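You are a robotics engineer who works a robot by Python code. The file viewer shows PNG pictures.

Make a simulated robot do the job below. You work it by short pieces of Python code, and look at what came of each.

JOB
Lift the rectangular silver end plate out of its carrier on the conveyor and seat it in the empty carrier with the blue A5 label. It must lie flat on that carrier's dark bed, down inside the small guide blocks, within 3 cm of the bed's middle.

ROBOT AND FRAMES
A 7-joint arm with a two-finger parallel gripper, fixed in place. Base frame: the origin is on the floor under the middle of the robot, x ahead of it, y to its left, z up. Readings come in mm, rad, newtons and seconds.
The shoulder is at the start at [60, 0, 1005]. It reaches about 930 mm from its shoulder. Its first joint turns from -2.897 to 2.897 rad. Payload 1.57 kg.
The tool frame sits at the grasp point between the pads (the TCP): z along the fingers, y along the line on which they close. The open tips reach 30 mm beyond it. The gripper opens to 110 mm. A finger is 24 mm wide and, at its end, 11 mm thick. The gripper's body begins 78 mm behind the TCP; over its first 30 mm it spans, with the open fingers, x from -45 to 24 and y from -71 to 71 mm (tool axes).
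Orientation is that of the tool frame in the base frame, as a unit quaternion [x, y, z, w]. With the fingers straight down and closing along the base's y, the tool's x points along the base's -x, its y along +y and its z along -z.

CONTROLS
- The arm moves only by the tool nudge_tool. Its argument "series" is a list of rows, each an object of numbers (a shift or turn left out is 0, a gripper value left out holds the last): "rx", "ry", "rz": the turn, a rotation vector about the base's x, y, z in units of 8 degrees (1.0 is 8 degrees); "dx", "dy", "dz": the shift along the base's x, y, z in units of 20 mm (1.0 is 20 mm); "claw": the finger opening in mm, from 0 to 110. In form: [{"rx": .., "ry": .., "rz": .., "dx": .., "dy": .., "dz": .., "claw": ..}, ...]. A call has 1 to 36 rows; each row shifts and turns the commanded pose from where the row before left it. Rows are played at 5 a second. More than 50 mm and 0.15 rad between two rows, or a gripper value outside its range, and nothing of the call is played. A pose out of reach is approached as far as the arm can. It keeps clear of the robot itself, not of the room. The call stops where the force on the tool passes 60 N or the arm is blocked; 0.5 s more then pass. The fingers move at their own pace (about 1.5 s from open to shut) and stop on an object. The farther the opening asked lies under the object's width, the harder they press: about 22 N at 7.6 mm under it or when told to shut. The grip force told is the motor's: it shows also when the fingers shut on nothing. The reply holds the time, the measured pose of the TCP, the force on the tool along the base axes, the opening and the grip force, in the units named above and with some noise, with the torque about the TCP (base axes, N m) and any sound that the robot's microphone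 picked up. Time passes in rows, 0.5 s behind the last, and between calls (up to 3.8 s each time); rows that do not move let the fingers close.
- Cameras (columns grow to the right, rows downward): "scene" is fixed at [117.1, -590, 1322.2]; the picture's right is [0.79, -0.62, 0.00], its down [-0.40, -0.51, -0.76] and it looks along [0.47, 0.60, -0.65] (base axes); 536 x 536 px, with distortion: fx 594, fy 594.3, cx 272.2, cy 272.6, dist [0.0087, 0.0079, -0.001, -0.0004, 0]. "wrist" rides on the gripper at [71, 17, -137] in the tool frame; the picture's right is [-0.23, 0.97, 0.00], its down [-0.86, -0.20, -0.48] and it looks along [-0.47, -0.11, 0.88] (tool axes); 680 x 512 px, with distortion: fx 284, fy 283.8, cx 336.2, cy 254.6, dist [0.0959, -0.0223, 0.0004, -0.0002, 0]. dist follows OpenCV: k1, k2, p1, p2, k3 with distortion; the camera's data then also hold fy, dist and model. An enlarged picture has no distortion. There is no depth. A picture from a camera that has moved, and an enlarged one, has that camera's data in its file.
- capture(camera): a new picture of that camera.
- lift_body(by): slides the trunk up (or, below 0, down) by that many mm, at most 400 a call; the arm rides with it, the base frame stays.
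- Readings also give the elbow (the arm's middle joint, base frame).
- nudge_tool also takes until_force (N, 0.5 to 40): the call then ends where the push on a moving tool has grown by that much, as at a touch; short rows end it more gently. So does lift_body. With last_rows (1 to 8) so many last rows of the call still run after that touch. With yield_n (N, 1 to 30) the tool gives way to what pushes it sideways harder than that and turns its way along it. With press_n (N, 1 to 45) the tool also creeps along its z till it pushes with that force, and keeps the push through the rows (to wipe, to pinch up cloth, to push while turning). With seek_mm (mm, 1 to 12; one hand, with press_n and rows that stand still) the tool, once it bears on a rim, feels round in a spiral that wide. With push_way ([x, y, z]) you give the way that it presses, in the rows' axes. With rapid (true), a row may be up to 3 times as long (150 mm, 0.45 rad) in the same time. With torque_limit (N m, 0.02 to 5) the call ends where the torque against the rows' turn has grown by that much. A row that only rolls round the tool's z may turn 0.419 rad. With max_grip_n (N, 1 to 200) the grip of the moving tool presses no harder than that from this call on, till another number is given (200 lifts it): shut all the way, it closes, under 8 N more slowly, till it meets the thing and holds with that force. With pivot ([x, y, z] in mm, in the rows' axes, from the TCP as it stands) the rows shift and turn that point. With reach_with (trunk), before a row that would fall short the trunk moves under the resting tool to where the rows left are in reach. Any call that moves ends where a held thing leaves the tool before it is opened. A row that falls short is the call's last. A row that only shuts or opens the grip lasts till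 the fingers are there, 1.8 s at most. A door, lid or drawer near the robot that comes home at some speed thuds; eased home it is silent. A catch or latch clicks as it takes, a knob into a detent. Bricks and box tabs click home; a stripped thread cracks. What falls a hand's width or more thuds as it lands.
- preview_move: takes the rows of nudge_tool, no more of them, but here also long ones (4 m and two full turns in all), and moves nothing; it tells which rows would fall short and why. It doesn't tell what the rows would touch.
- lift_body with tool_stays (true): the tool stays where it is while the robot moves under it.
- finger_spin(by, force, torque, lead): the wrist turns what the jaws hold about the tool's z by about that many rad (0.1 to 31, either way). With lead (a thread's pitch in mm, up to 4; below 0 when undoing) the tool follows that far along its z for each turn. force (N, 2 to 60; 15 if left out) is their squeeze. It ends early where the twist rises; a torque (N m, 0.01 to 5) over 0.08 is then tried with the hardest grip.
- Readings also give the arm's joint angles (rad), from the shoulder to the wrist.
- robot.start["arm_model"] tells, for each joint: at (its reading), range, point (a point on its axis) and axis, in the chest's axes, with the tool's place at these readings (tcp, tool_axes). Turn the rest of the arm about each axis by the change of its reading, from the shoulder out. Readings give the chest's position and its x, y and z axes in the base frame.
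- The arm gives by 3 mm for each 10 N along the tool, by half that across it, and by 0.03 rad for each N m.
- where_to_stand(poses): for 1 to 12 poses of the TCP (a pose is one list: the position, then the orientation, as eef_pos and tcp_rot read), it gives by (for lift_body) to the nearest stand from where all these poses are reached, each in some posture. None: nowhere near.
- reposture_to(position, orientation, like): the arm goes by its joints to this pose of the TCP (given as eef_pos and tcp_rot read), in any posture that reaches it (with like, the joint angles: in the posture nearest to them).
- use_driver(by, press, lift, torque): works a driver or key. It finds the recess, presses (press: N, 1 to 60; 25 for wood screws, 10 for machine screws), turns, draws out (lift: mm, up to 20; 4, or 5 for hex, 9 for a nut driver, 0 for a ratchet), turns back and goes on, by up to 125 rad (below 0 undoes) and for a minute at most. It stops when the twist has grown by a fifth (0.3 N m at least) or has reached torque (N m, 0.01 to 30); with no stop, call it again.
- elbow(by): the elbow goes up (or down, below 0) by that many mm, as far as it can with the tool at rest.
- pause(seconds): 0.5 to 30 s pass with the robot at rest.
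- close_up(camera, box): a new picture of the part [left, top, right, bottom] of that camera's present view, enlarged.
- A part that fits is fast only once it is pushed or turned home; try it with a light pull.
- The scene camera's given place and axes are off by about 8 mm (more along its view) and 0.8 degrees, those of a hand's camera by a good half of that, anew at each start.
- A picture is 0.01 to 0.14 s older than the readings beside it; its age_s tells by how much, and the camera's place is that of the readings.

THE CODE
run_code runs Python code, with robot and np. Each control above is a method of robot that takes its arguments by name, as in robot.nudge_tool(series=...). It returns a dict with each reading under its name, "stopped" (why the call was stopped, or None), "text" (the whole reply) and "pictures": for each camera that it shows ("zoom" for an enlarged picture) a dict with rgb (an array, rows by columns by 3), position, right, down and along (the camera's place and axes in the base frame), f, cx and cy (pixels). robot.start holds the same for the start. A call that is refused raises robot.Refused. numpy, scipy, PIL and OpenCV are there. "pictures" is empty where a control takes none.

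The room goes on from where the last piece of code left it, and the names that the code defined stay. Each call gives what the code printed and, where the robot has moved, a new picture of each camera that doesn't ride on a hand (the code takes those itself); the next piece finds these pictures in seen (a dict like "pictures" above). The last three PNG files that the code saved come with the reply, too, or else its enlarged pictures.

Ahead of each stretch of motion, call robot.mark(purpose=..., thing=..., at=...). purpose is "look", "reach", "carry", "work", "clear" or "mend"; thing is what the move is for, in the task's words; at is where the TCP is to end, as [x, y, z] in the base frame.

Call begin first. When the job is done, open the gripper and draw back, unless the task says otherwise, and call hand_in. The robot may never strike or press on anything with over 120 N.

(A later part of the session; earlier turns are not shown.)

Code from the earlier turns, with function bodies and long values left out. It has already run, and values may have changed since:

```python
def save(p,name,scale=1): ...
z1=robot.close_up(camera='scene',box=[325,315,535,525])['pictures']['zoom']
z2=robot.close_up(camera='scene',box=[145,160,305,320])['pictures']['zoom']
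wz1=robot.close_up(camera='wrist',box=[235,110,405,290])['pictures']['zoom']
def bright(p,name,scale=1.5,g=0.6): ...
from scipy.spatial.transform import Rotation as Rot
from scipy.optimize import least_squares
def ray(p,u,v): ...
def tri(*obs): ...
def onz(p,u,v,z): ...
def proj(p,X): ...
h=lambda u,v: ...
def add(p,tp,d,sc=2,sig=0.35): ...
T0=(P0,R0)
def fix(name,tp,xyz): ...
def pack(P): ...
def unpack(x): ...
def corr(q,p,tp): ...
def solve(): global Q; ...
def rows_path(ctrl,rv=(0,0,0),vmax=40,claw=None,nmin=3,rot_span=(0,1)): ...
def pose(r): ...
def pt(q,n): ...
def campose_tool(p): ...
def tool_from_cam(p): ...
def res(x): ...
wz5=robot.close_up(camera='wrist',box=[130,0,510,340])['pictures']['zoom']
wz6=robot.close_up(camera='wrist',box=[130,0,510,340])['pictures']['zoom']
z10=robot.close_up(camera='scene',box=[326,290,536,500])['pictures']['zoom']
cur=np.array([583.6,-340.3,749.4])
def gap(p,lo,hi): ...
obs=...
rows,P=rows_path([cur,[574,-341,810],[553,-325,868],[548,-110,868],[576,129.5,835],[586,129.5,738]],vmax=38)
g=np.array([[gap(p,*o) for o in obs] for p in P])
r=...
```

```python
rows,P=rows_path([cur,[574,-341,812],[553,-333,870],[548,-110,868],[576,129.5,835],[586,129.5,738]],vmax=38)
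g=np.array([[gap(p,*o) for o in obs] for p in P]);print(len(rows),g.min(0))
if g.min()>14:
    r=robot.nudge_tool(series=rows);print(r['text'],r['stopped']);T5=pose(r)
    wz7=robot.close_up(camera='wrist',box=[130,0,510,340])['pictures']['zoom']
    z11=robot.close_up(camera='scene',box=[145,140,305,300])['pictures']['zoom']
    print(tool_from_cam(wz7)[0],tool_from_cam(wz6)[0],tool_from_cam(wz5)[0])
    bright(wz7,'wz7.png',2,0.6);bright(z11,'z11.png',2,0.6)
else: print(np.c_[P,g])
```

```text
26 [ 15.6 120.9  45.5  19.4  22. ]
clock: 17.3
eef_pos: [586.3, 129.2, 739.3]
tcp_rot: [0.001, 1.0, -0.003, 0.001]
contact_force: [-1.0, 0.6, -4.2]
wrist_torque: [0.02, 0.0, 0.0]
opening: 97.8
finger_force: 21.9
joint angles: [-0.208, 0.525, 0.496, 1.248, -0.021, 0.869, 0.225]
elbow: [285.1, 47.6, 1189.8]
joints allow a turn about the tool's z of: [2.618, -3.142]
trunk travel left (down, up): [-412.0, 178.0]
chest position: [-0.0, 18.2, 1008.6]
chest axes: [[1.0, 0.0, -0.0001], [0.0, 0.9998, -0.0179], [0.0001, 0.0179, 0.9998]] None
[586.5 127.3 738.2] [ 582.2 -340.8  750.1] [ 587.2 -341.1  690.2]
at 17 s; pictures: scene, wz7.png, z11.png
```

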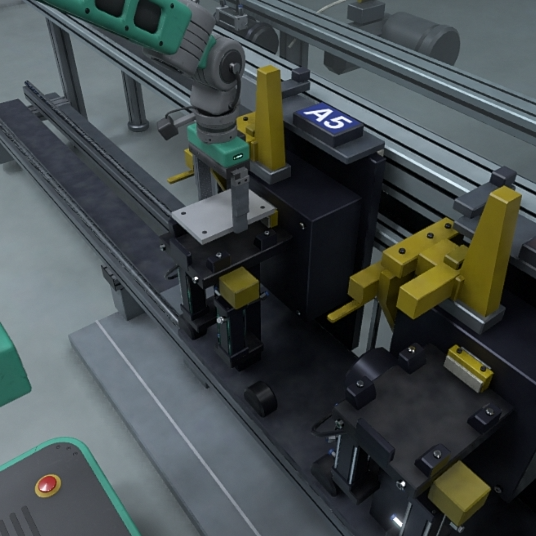

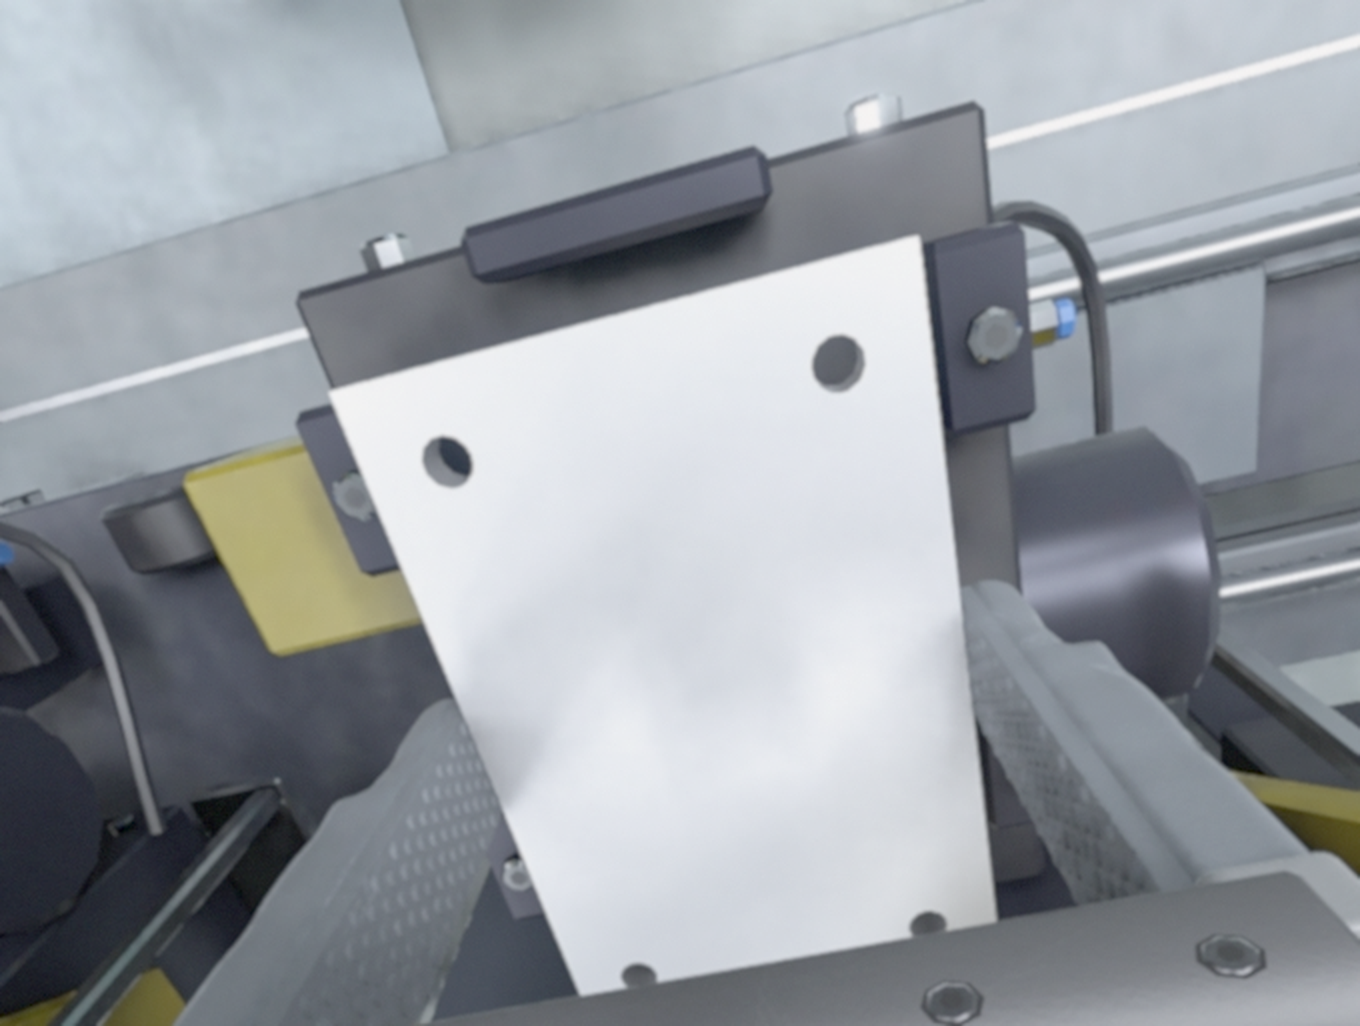

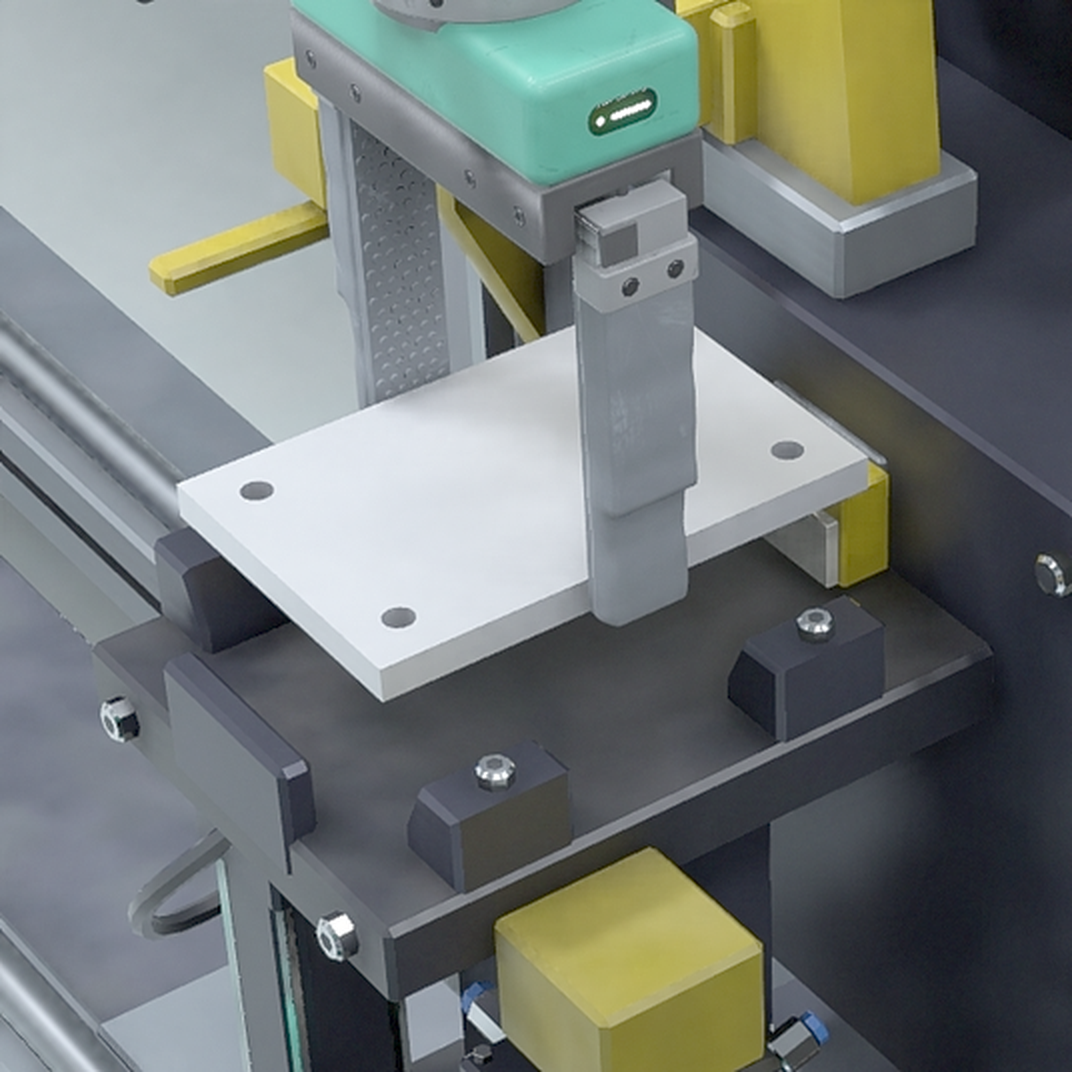

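```python
def rel(p,d,car):
    tp=tool_from_cam(p)
    def f(e):
        c=corr(Q,p,tp);dr=Rot.from_rotvec(np.radians(e[3:]));c['position']=tp[0]+e[:3]+dr.apply(c['position']-tp[0])
        for k in('right','down','along'):c[k]=dr.apply(c[k])
        return np.r_[np.concatenate([(proj(c,pt(Q,car+'.'+n))[0]-h(*uv))/.8 for n,uv in d.items()]),e[3:]/.15,e[:3]/5]
    s=least_squares(f,np.zeros(6));e=s.x
    Rt=Rot.from_rotvec(np.radians(e[3:]))*tp[1]
    tip=tp[0]+e[:3]+Rt.apply([0,0,30])
    with np.printoptions(precision=2): print(car,'tip rel',tip-[Q[car][0],Q[car][1],Q['zb'][0]],'rot',np.degrees((Rt*Rot.from_quat([0,1,0,0]).inv()).as_rotvec())-[0,0,Q[car][2]],'e',e,'res',np.abs(s.fun).max())
rel(wz5,{'s00':(238,562),'s01':(1082,356),'s10':(467,1008),'bed00':(180,305),'bed01':(1053,59)},'S')
rel(wz6,{'s01':(983,349),'bed00':(327,316),'bed01':(966,138),'bed11':(1030,862)},'S')
rel(wz7,{'s00':(352,497),'s01':(997,334),'s10':(516,876),'bed00':(301,299),'bed01':(978,109),'bed11':(1039,876)},'A')
cs=corr(Q,z11,None);cz2=corr(Q,z2,None);cz1=corr(Q,z1,None)
A0=np.r_[Q['A'][:2],Q['zb']];S0=np.r_[Q['S'][:2],Q['zb']]
print('A pad',onz(cz2,700,357,A0[2]+.5)-A0,onz(cz2,829,452,A0[2]+.5)-A0)
print('A blocks',onz(cz2,214,518,A0[2]+.5)-A0,onz(cz2,524,386,A0[2]+.5)-A0,onz(cz2,408,714,A0[2]+.5)-A0,onz(cz2,729,566,A0[2]+.5)-A0,'front',onz(cz2,315,697,A0[2]+.5)-A0)
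cw=corr(Q,wz1,T0);print('A pad top tri',tri((cw,*h(868,822)),(cz2,*h(699,296)))[0]-A0,tri((cw,*h(650,866)),(cz2,*h(826,394)))[0]-A0)
for z in (716,717,718): print(z,[onz(cs,*h(*uv),z)-A0 for uv in[(178,484),(381,672),(867,459)]])
```

```text
S tip rel [ 2.47 -0.48  1.39] rot [-0.3   0.15  0.26] e [-0.41  0.89 -0.66 -0.1   0.13  0.02] res 2.409136086785324
S tip rel [-1.99 -1.07 60.44] rot [-0.18  0.21  0.04] e [ 0.13 -0.03 -1.53 -0.03  0.13 -0.16] res 1.171543309979981
A tip rel [ 1.82 -0.78 49.39] rot [-0.37  0.22  0.13] e [ 0.7   2.44 -0.65 -0.12  0.18  0.09] res 1.8130039895351402
A pad [ 132.6 -202.3    0.5] [ 133.1 -291.6    0.5]
A blocks [-126.5 -149.9    0.5] [  47.2 -165.4    0.5] [-125.2 -297.1    0.5] [  41.9 -317.     0.5] front [-150.9 -265.9    0.5]
A pad top tri [82.2 29.6 24. ] [ 81.3 -30.2  25. ]
716 [array([-69.6,  50.1,  57.8]), array([-70.4, -49. ,  57.8]), array([ 79.4, -49. ,  57.8])]
717 [array([-70.2,  48.8,  58.8]), array([-71.1, -50.1,  58.8]), array([ 78.5, -50.1,  58.8])]
718 [array([-70.8,  47.5,  59.8]), array([-71.7, -51.3,  59.8]), array([ 77.6, -51.3,  59.8])]
at 17 s; pictures: none, as the robot has not moved
```

```python
rows=[dict(dz=-.25,dx=-.04,dy=.01)]*2+[dict(dz=-.25)]*6+[dict(dz=-.2),dict(dz=-.12),dict(dz=-.08),dict(dz=-.06),dict(dz=-.04)]
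r=robot.nudge_tool(series=rows,until_force=6);print(r['text'],r['stopped']);T6=pose(r)
wz8=robot.close_up(camera='wrist',box=[130,0,510,340])['pictures']['zoom']
z12=robot.close_up(camera='scene',box=[145,160,305,320])['pictures']['zoom']
bright(wz8,'wz8.png',2,0.6);bright(z12,'z12.png',2,0.6)
```

```text
clock: 20.1
eef_pos: [584.1, 129.8, 690.0]
tcp_rot: [0.001, 1.0, -0.002, 0.0]
contact_force: [0.4, -0.3, 0.7]
wrist_torque: [-0.15, -0.3, -0.07]
opening: 97.9
finger_force: 21.7
joint angles: [-0.209, 0.611, 0.522, 1.215, -0.023, 0.791, 0.225]
elbow: [301.3, 49.3, 1164.6]
joints allow a turn about the tool's z of: [2.618, -3.142]
trunk travel left (down, up): [-412.0, 178.0]
chest position: [-0.1, 18.1, 1008.7]
chest axes: [[1.0, 0.0002, 0.0], [-0.0002, 0.9998, -0.0178], [0.0, 0.0178, 0.9998]] None
at 20 s; pictures: scene, wz8.png, z12.png
```

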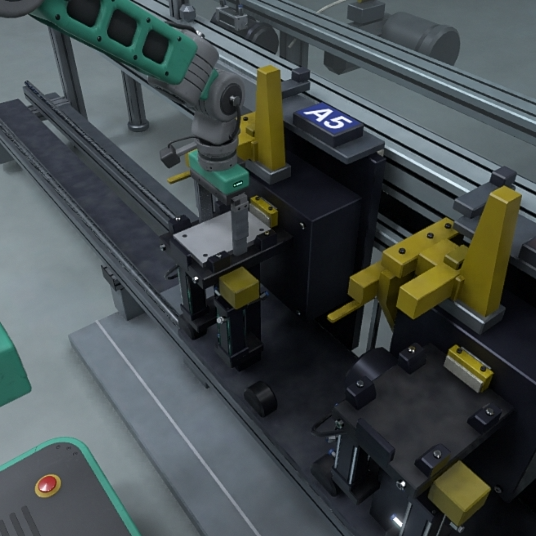

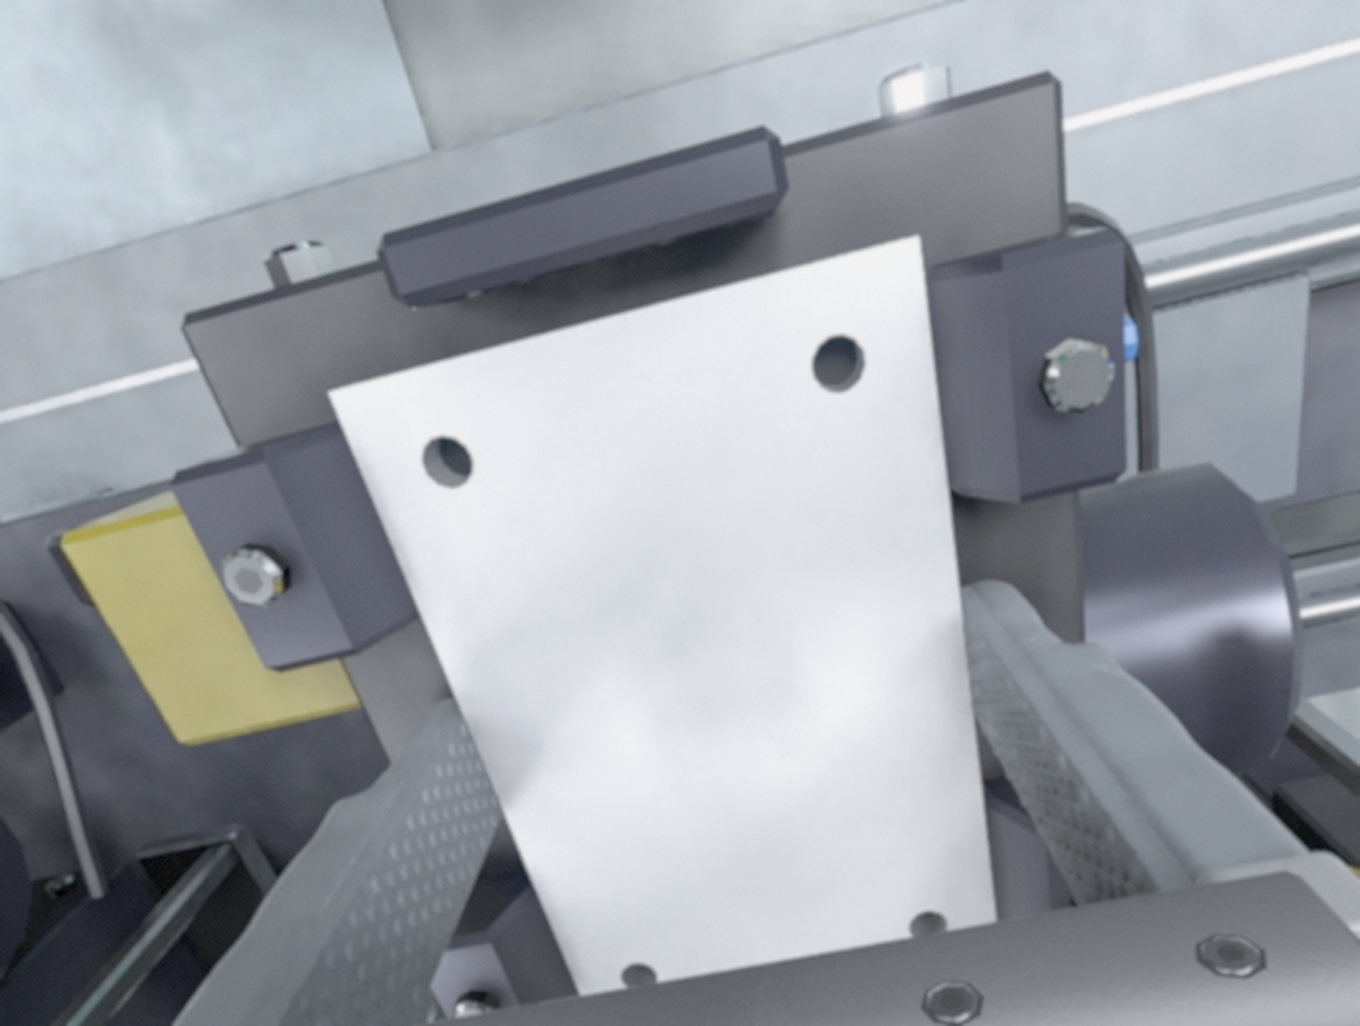

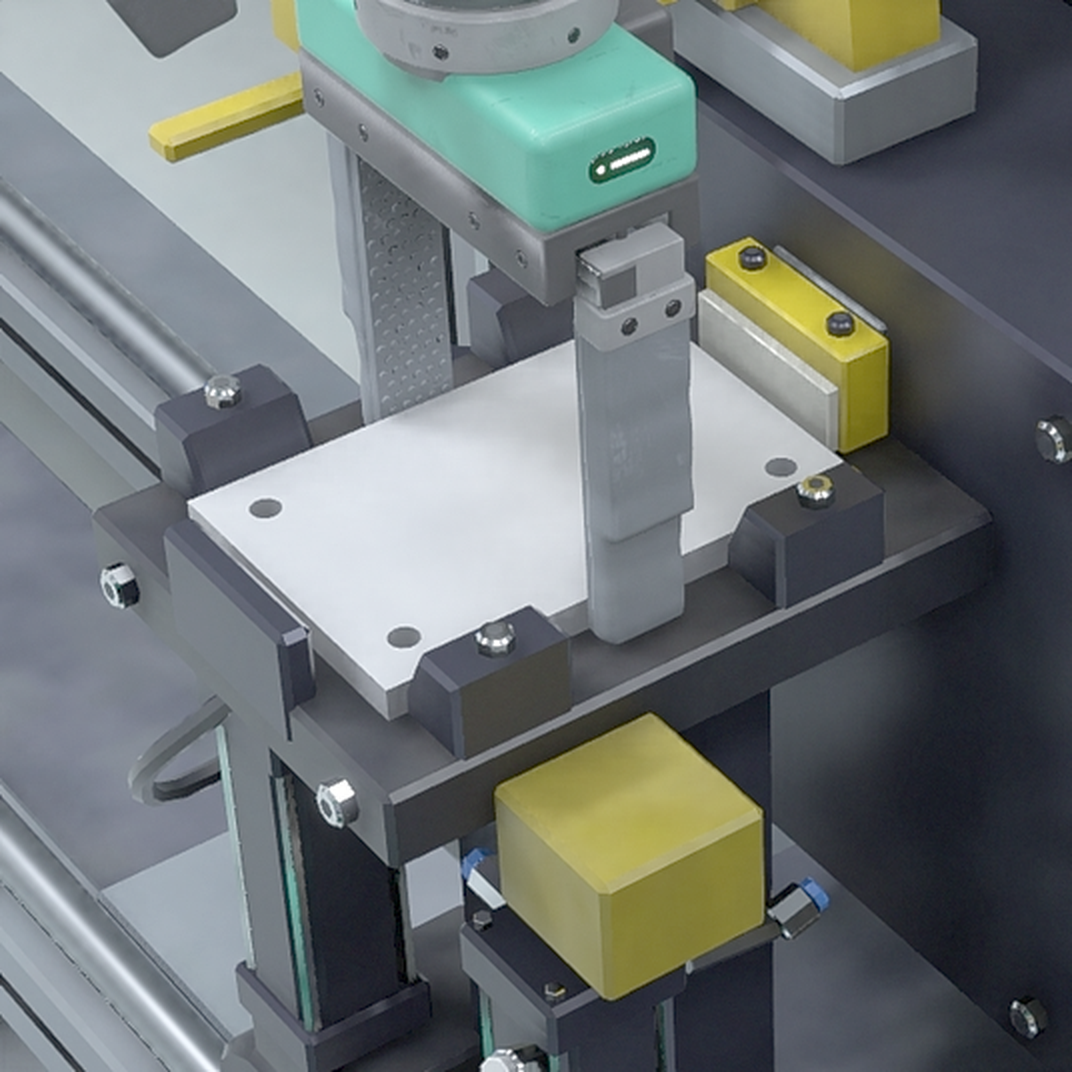

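```python
robot.mark(purpose='clear',thing='rectangular silver end plate',at=[550,130,860])
rows,P=rows_path([[0,0,0],[0,0,95],[-34,0,170]],vmax=32,claw=110)
r=robot.nudge_tool(series=[dict(claw=110)]+rows);print(r['text'],r['stopped']);T7=pose(r)
wz9=robot.close_up(camera='wrist',box=[220,90,430,300])['pictures']['zoom']
z13=robot.close_up(camera='scene',box=[145,160,305,320])['pictures']['zoom']
bright(wz9,'wz9.png',2,0.6);bright(z13,'z13.png',2,0.6)
```

```text
clock: 23.4
eef_pos: [550.8, 131.5, 858.8]
tcp_rot: [0.001, 1.0, -0.003, 0.001]
contact_force: [-0.5, -0.1, 0.4]
wrist_torque: [-0.02, -0.01, 0.01]
opening: 110.0
finger_force: 0.0
joint angles: [-0.218, 0.237, 0.447, 1.41, -0.028, 1.04, 0.244]
elbow: [220.3, 38.0, 1253.3]
joints allow a turn about the tool's z of: [2.618, -3.142]
trunk travel left (down, up): [-412.0, 178.0]
chest position: [-0.1, 18.1, 1008.6]
chest axes: [[1.0, 0.0, -0.0001], [0.0, 0.9998, -0.0178], [0.0001, 0.0178, 0.9998]] None
at 23 s; pictures: scene, wz9.png, z13.png
```

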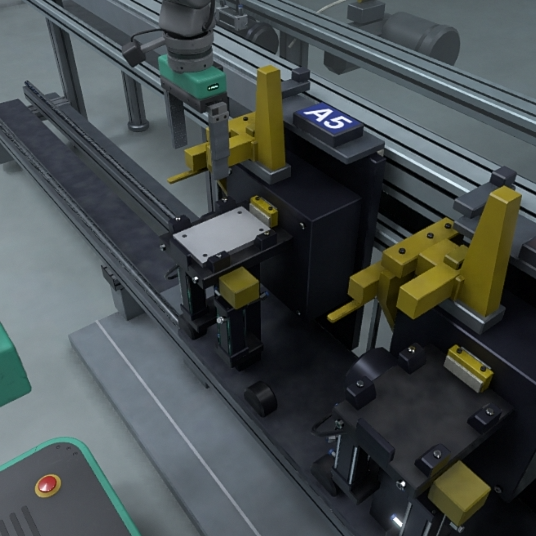

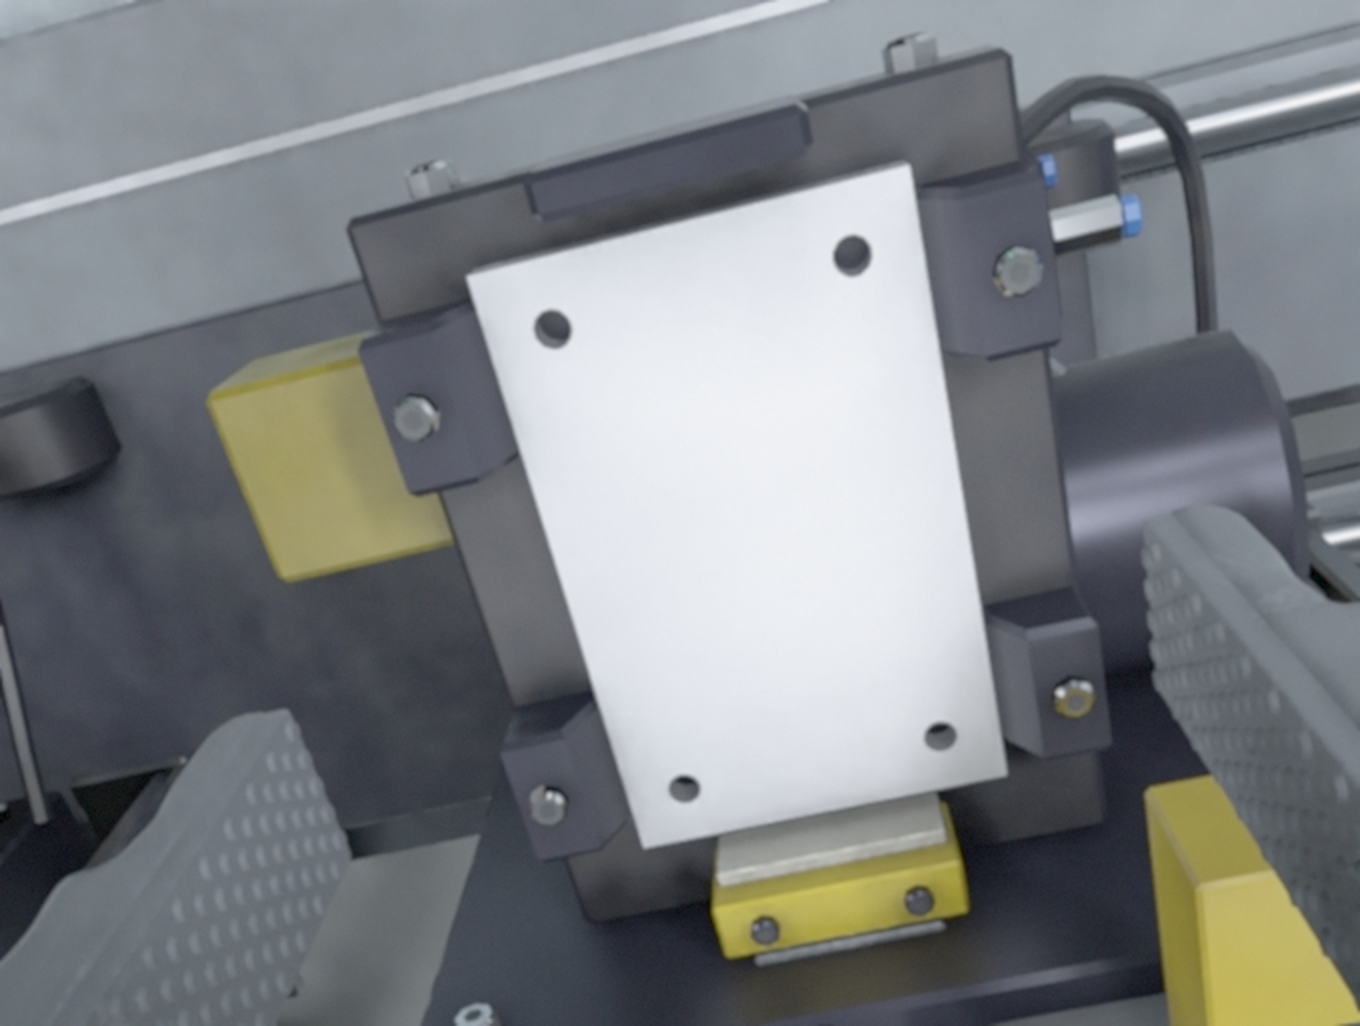

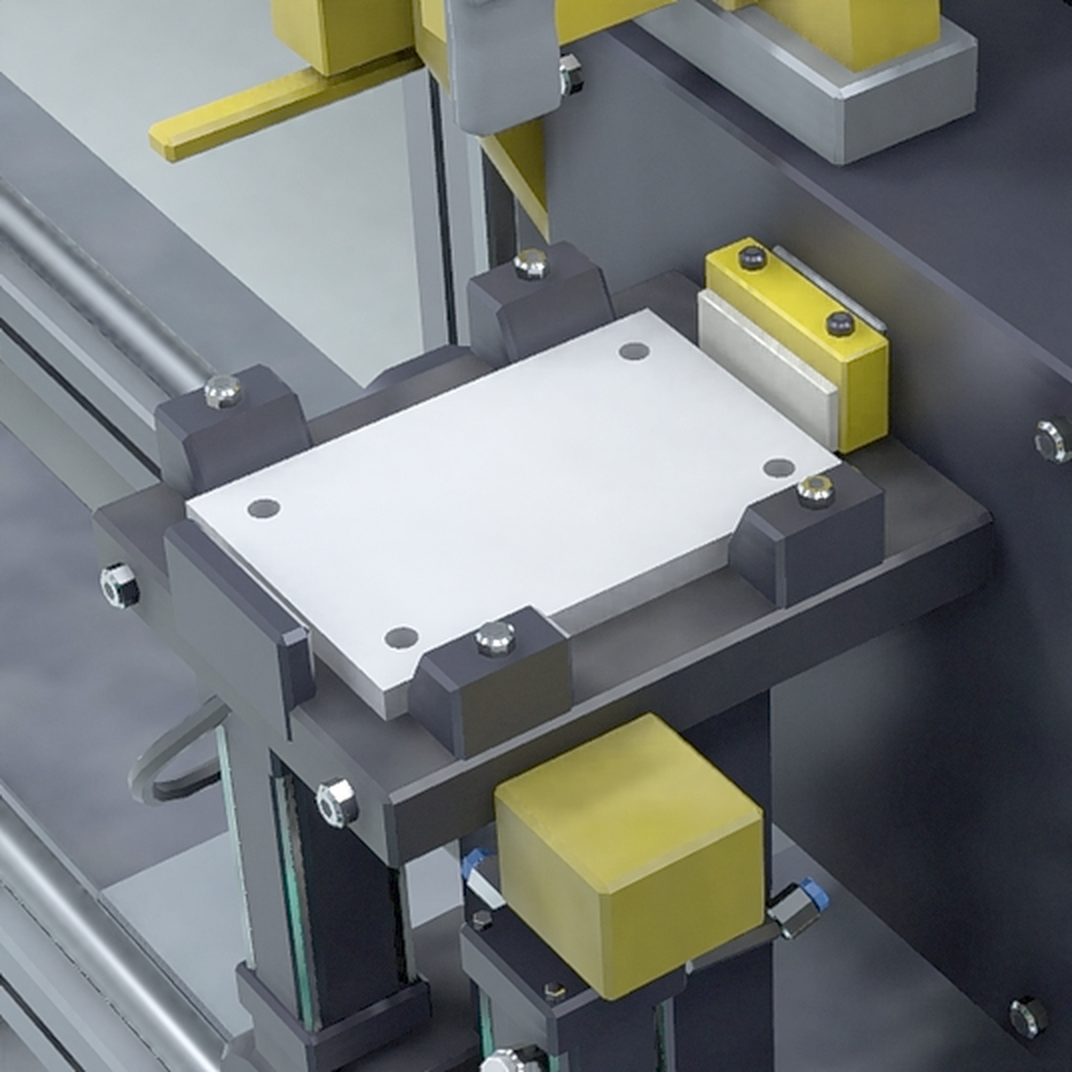

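```python
cw=corr(Q,wz9,T7);cs=corr(Q,z13,None)
H=np.array([tri((cw,*h(*a)),(cs,*h(*b)))[0] for a,b in[((553,329),(401,638)),((852,255),(264,509)),((684,789),(779,468)),((941,736),(634,351))]])
Sx=np.array([tri((cw,*h(*a)),(cs,*h(*b)))[0] for a,b in[((413,418),(495,632)),((1019,271),(223,385)),((546,807),(816,483)),((1075,700),(532,257))]])
ref=Sx.mean(0)-[0,0,Q['scr'][2]]
print(H-ref,'centre vs bed middle',(H.mean(0)-ref)[:2]-[(Q['bed'][0]+Q['bed'][1])/2,0])
```

```text
[[-58.3 -33.8  10. ]
 [-58.   34.    9.9]
 [ 61.7 -34.4  10.4]
 [ 62.1  34.   10.1]] centre vs bed middle [-5.5 -0. ]
at 23 s; pictures: none, as the robot has not moved
```

Request:
hand_in()

```text
Handed in.
```

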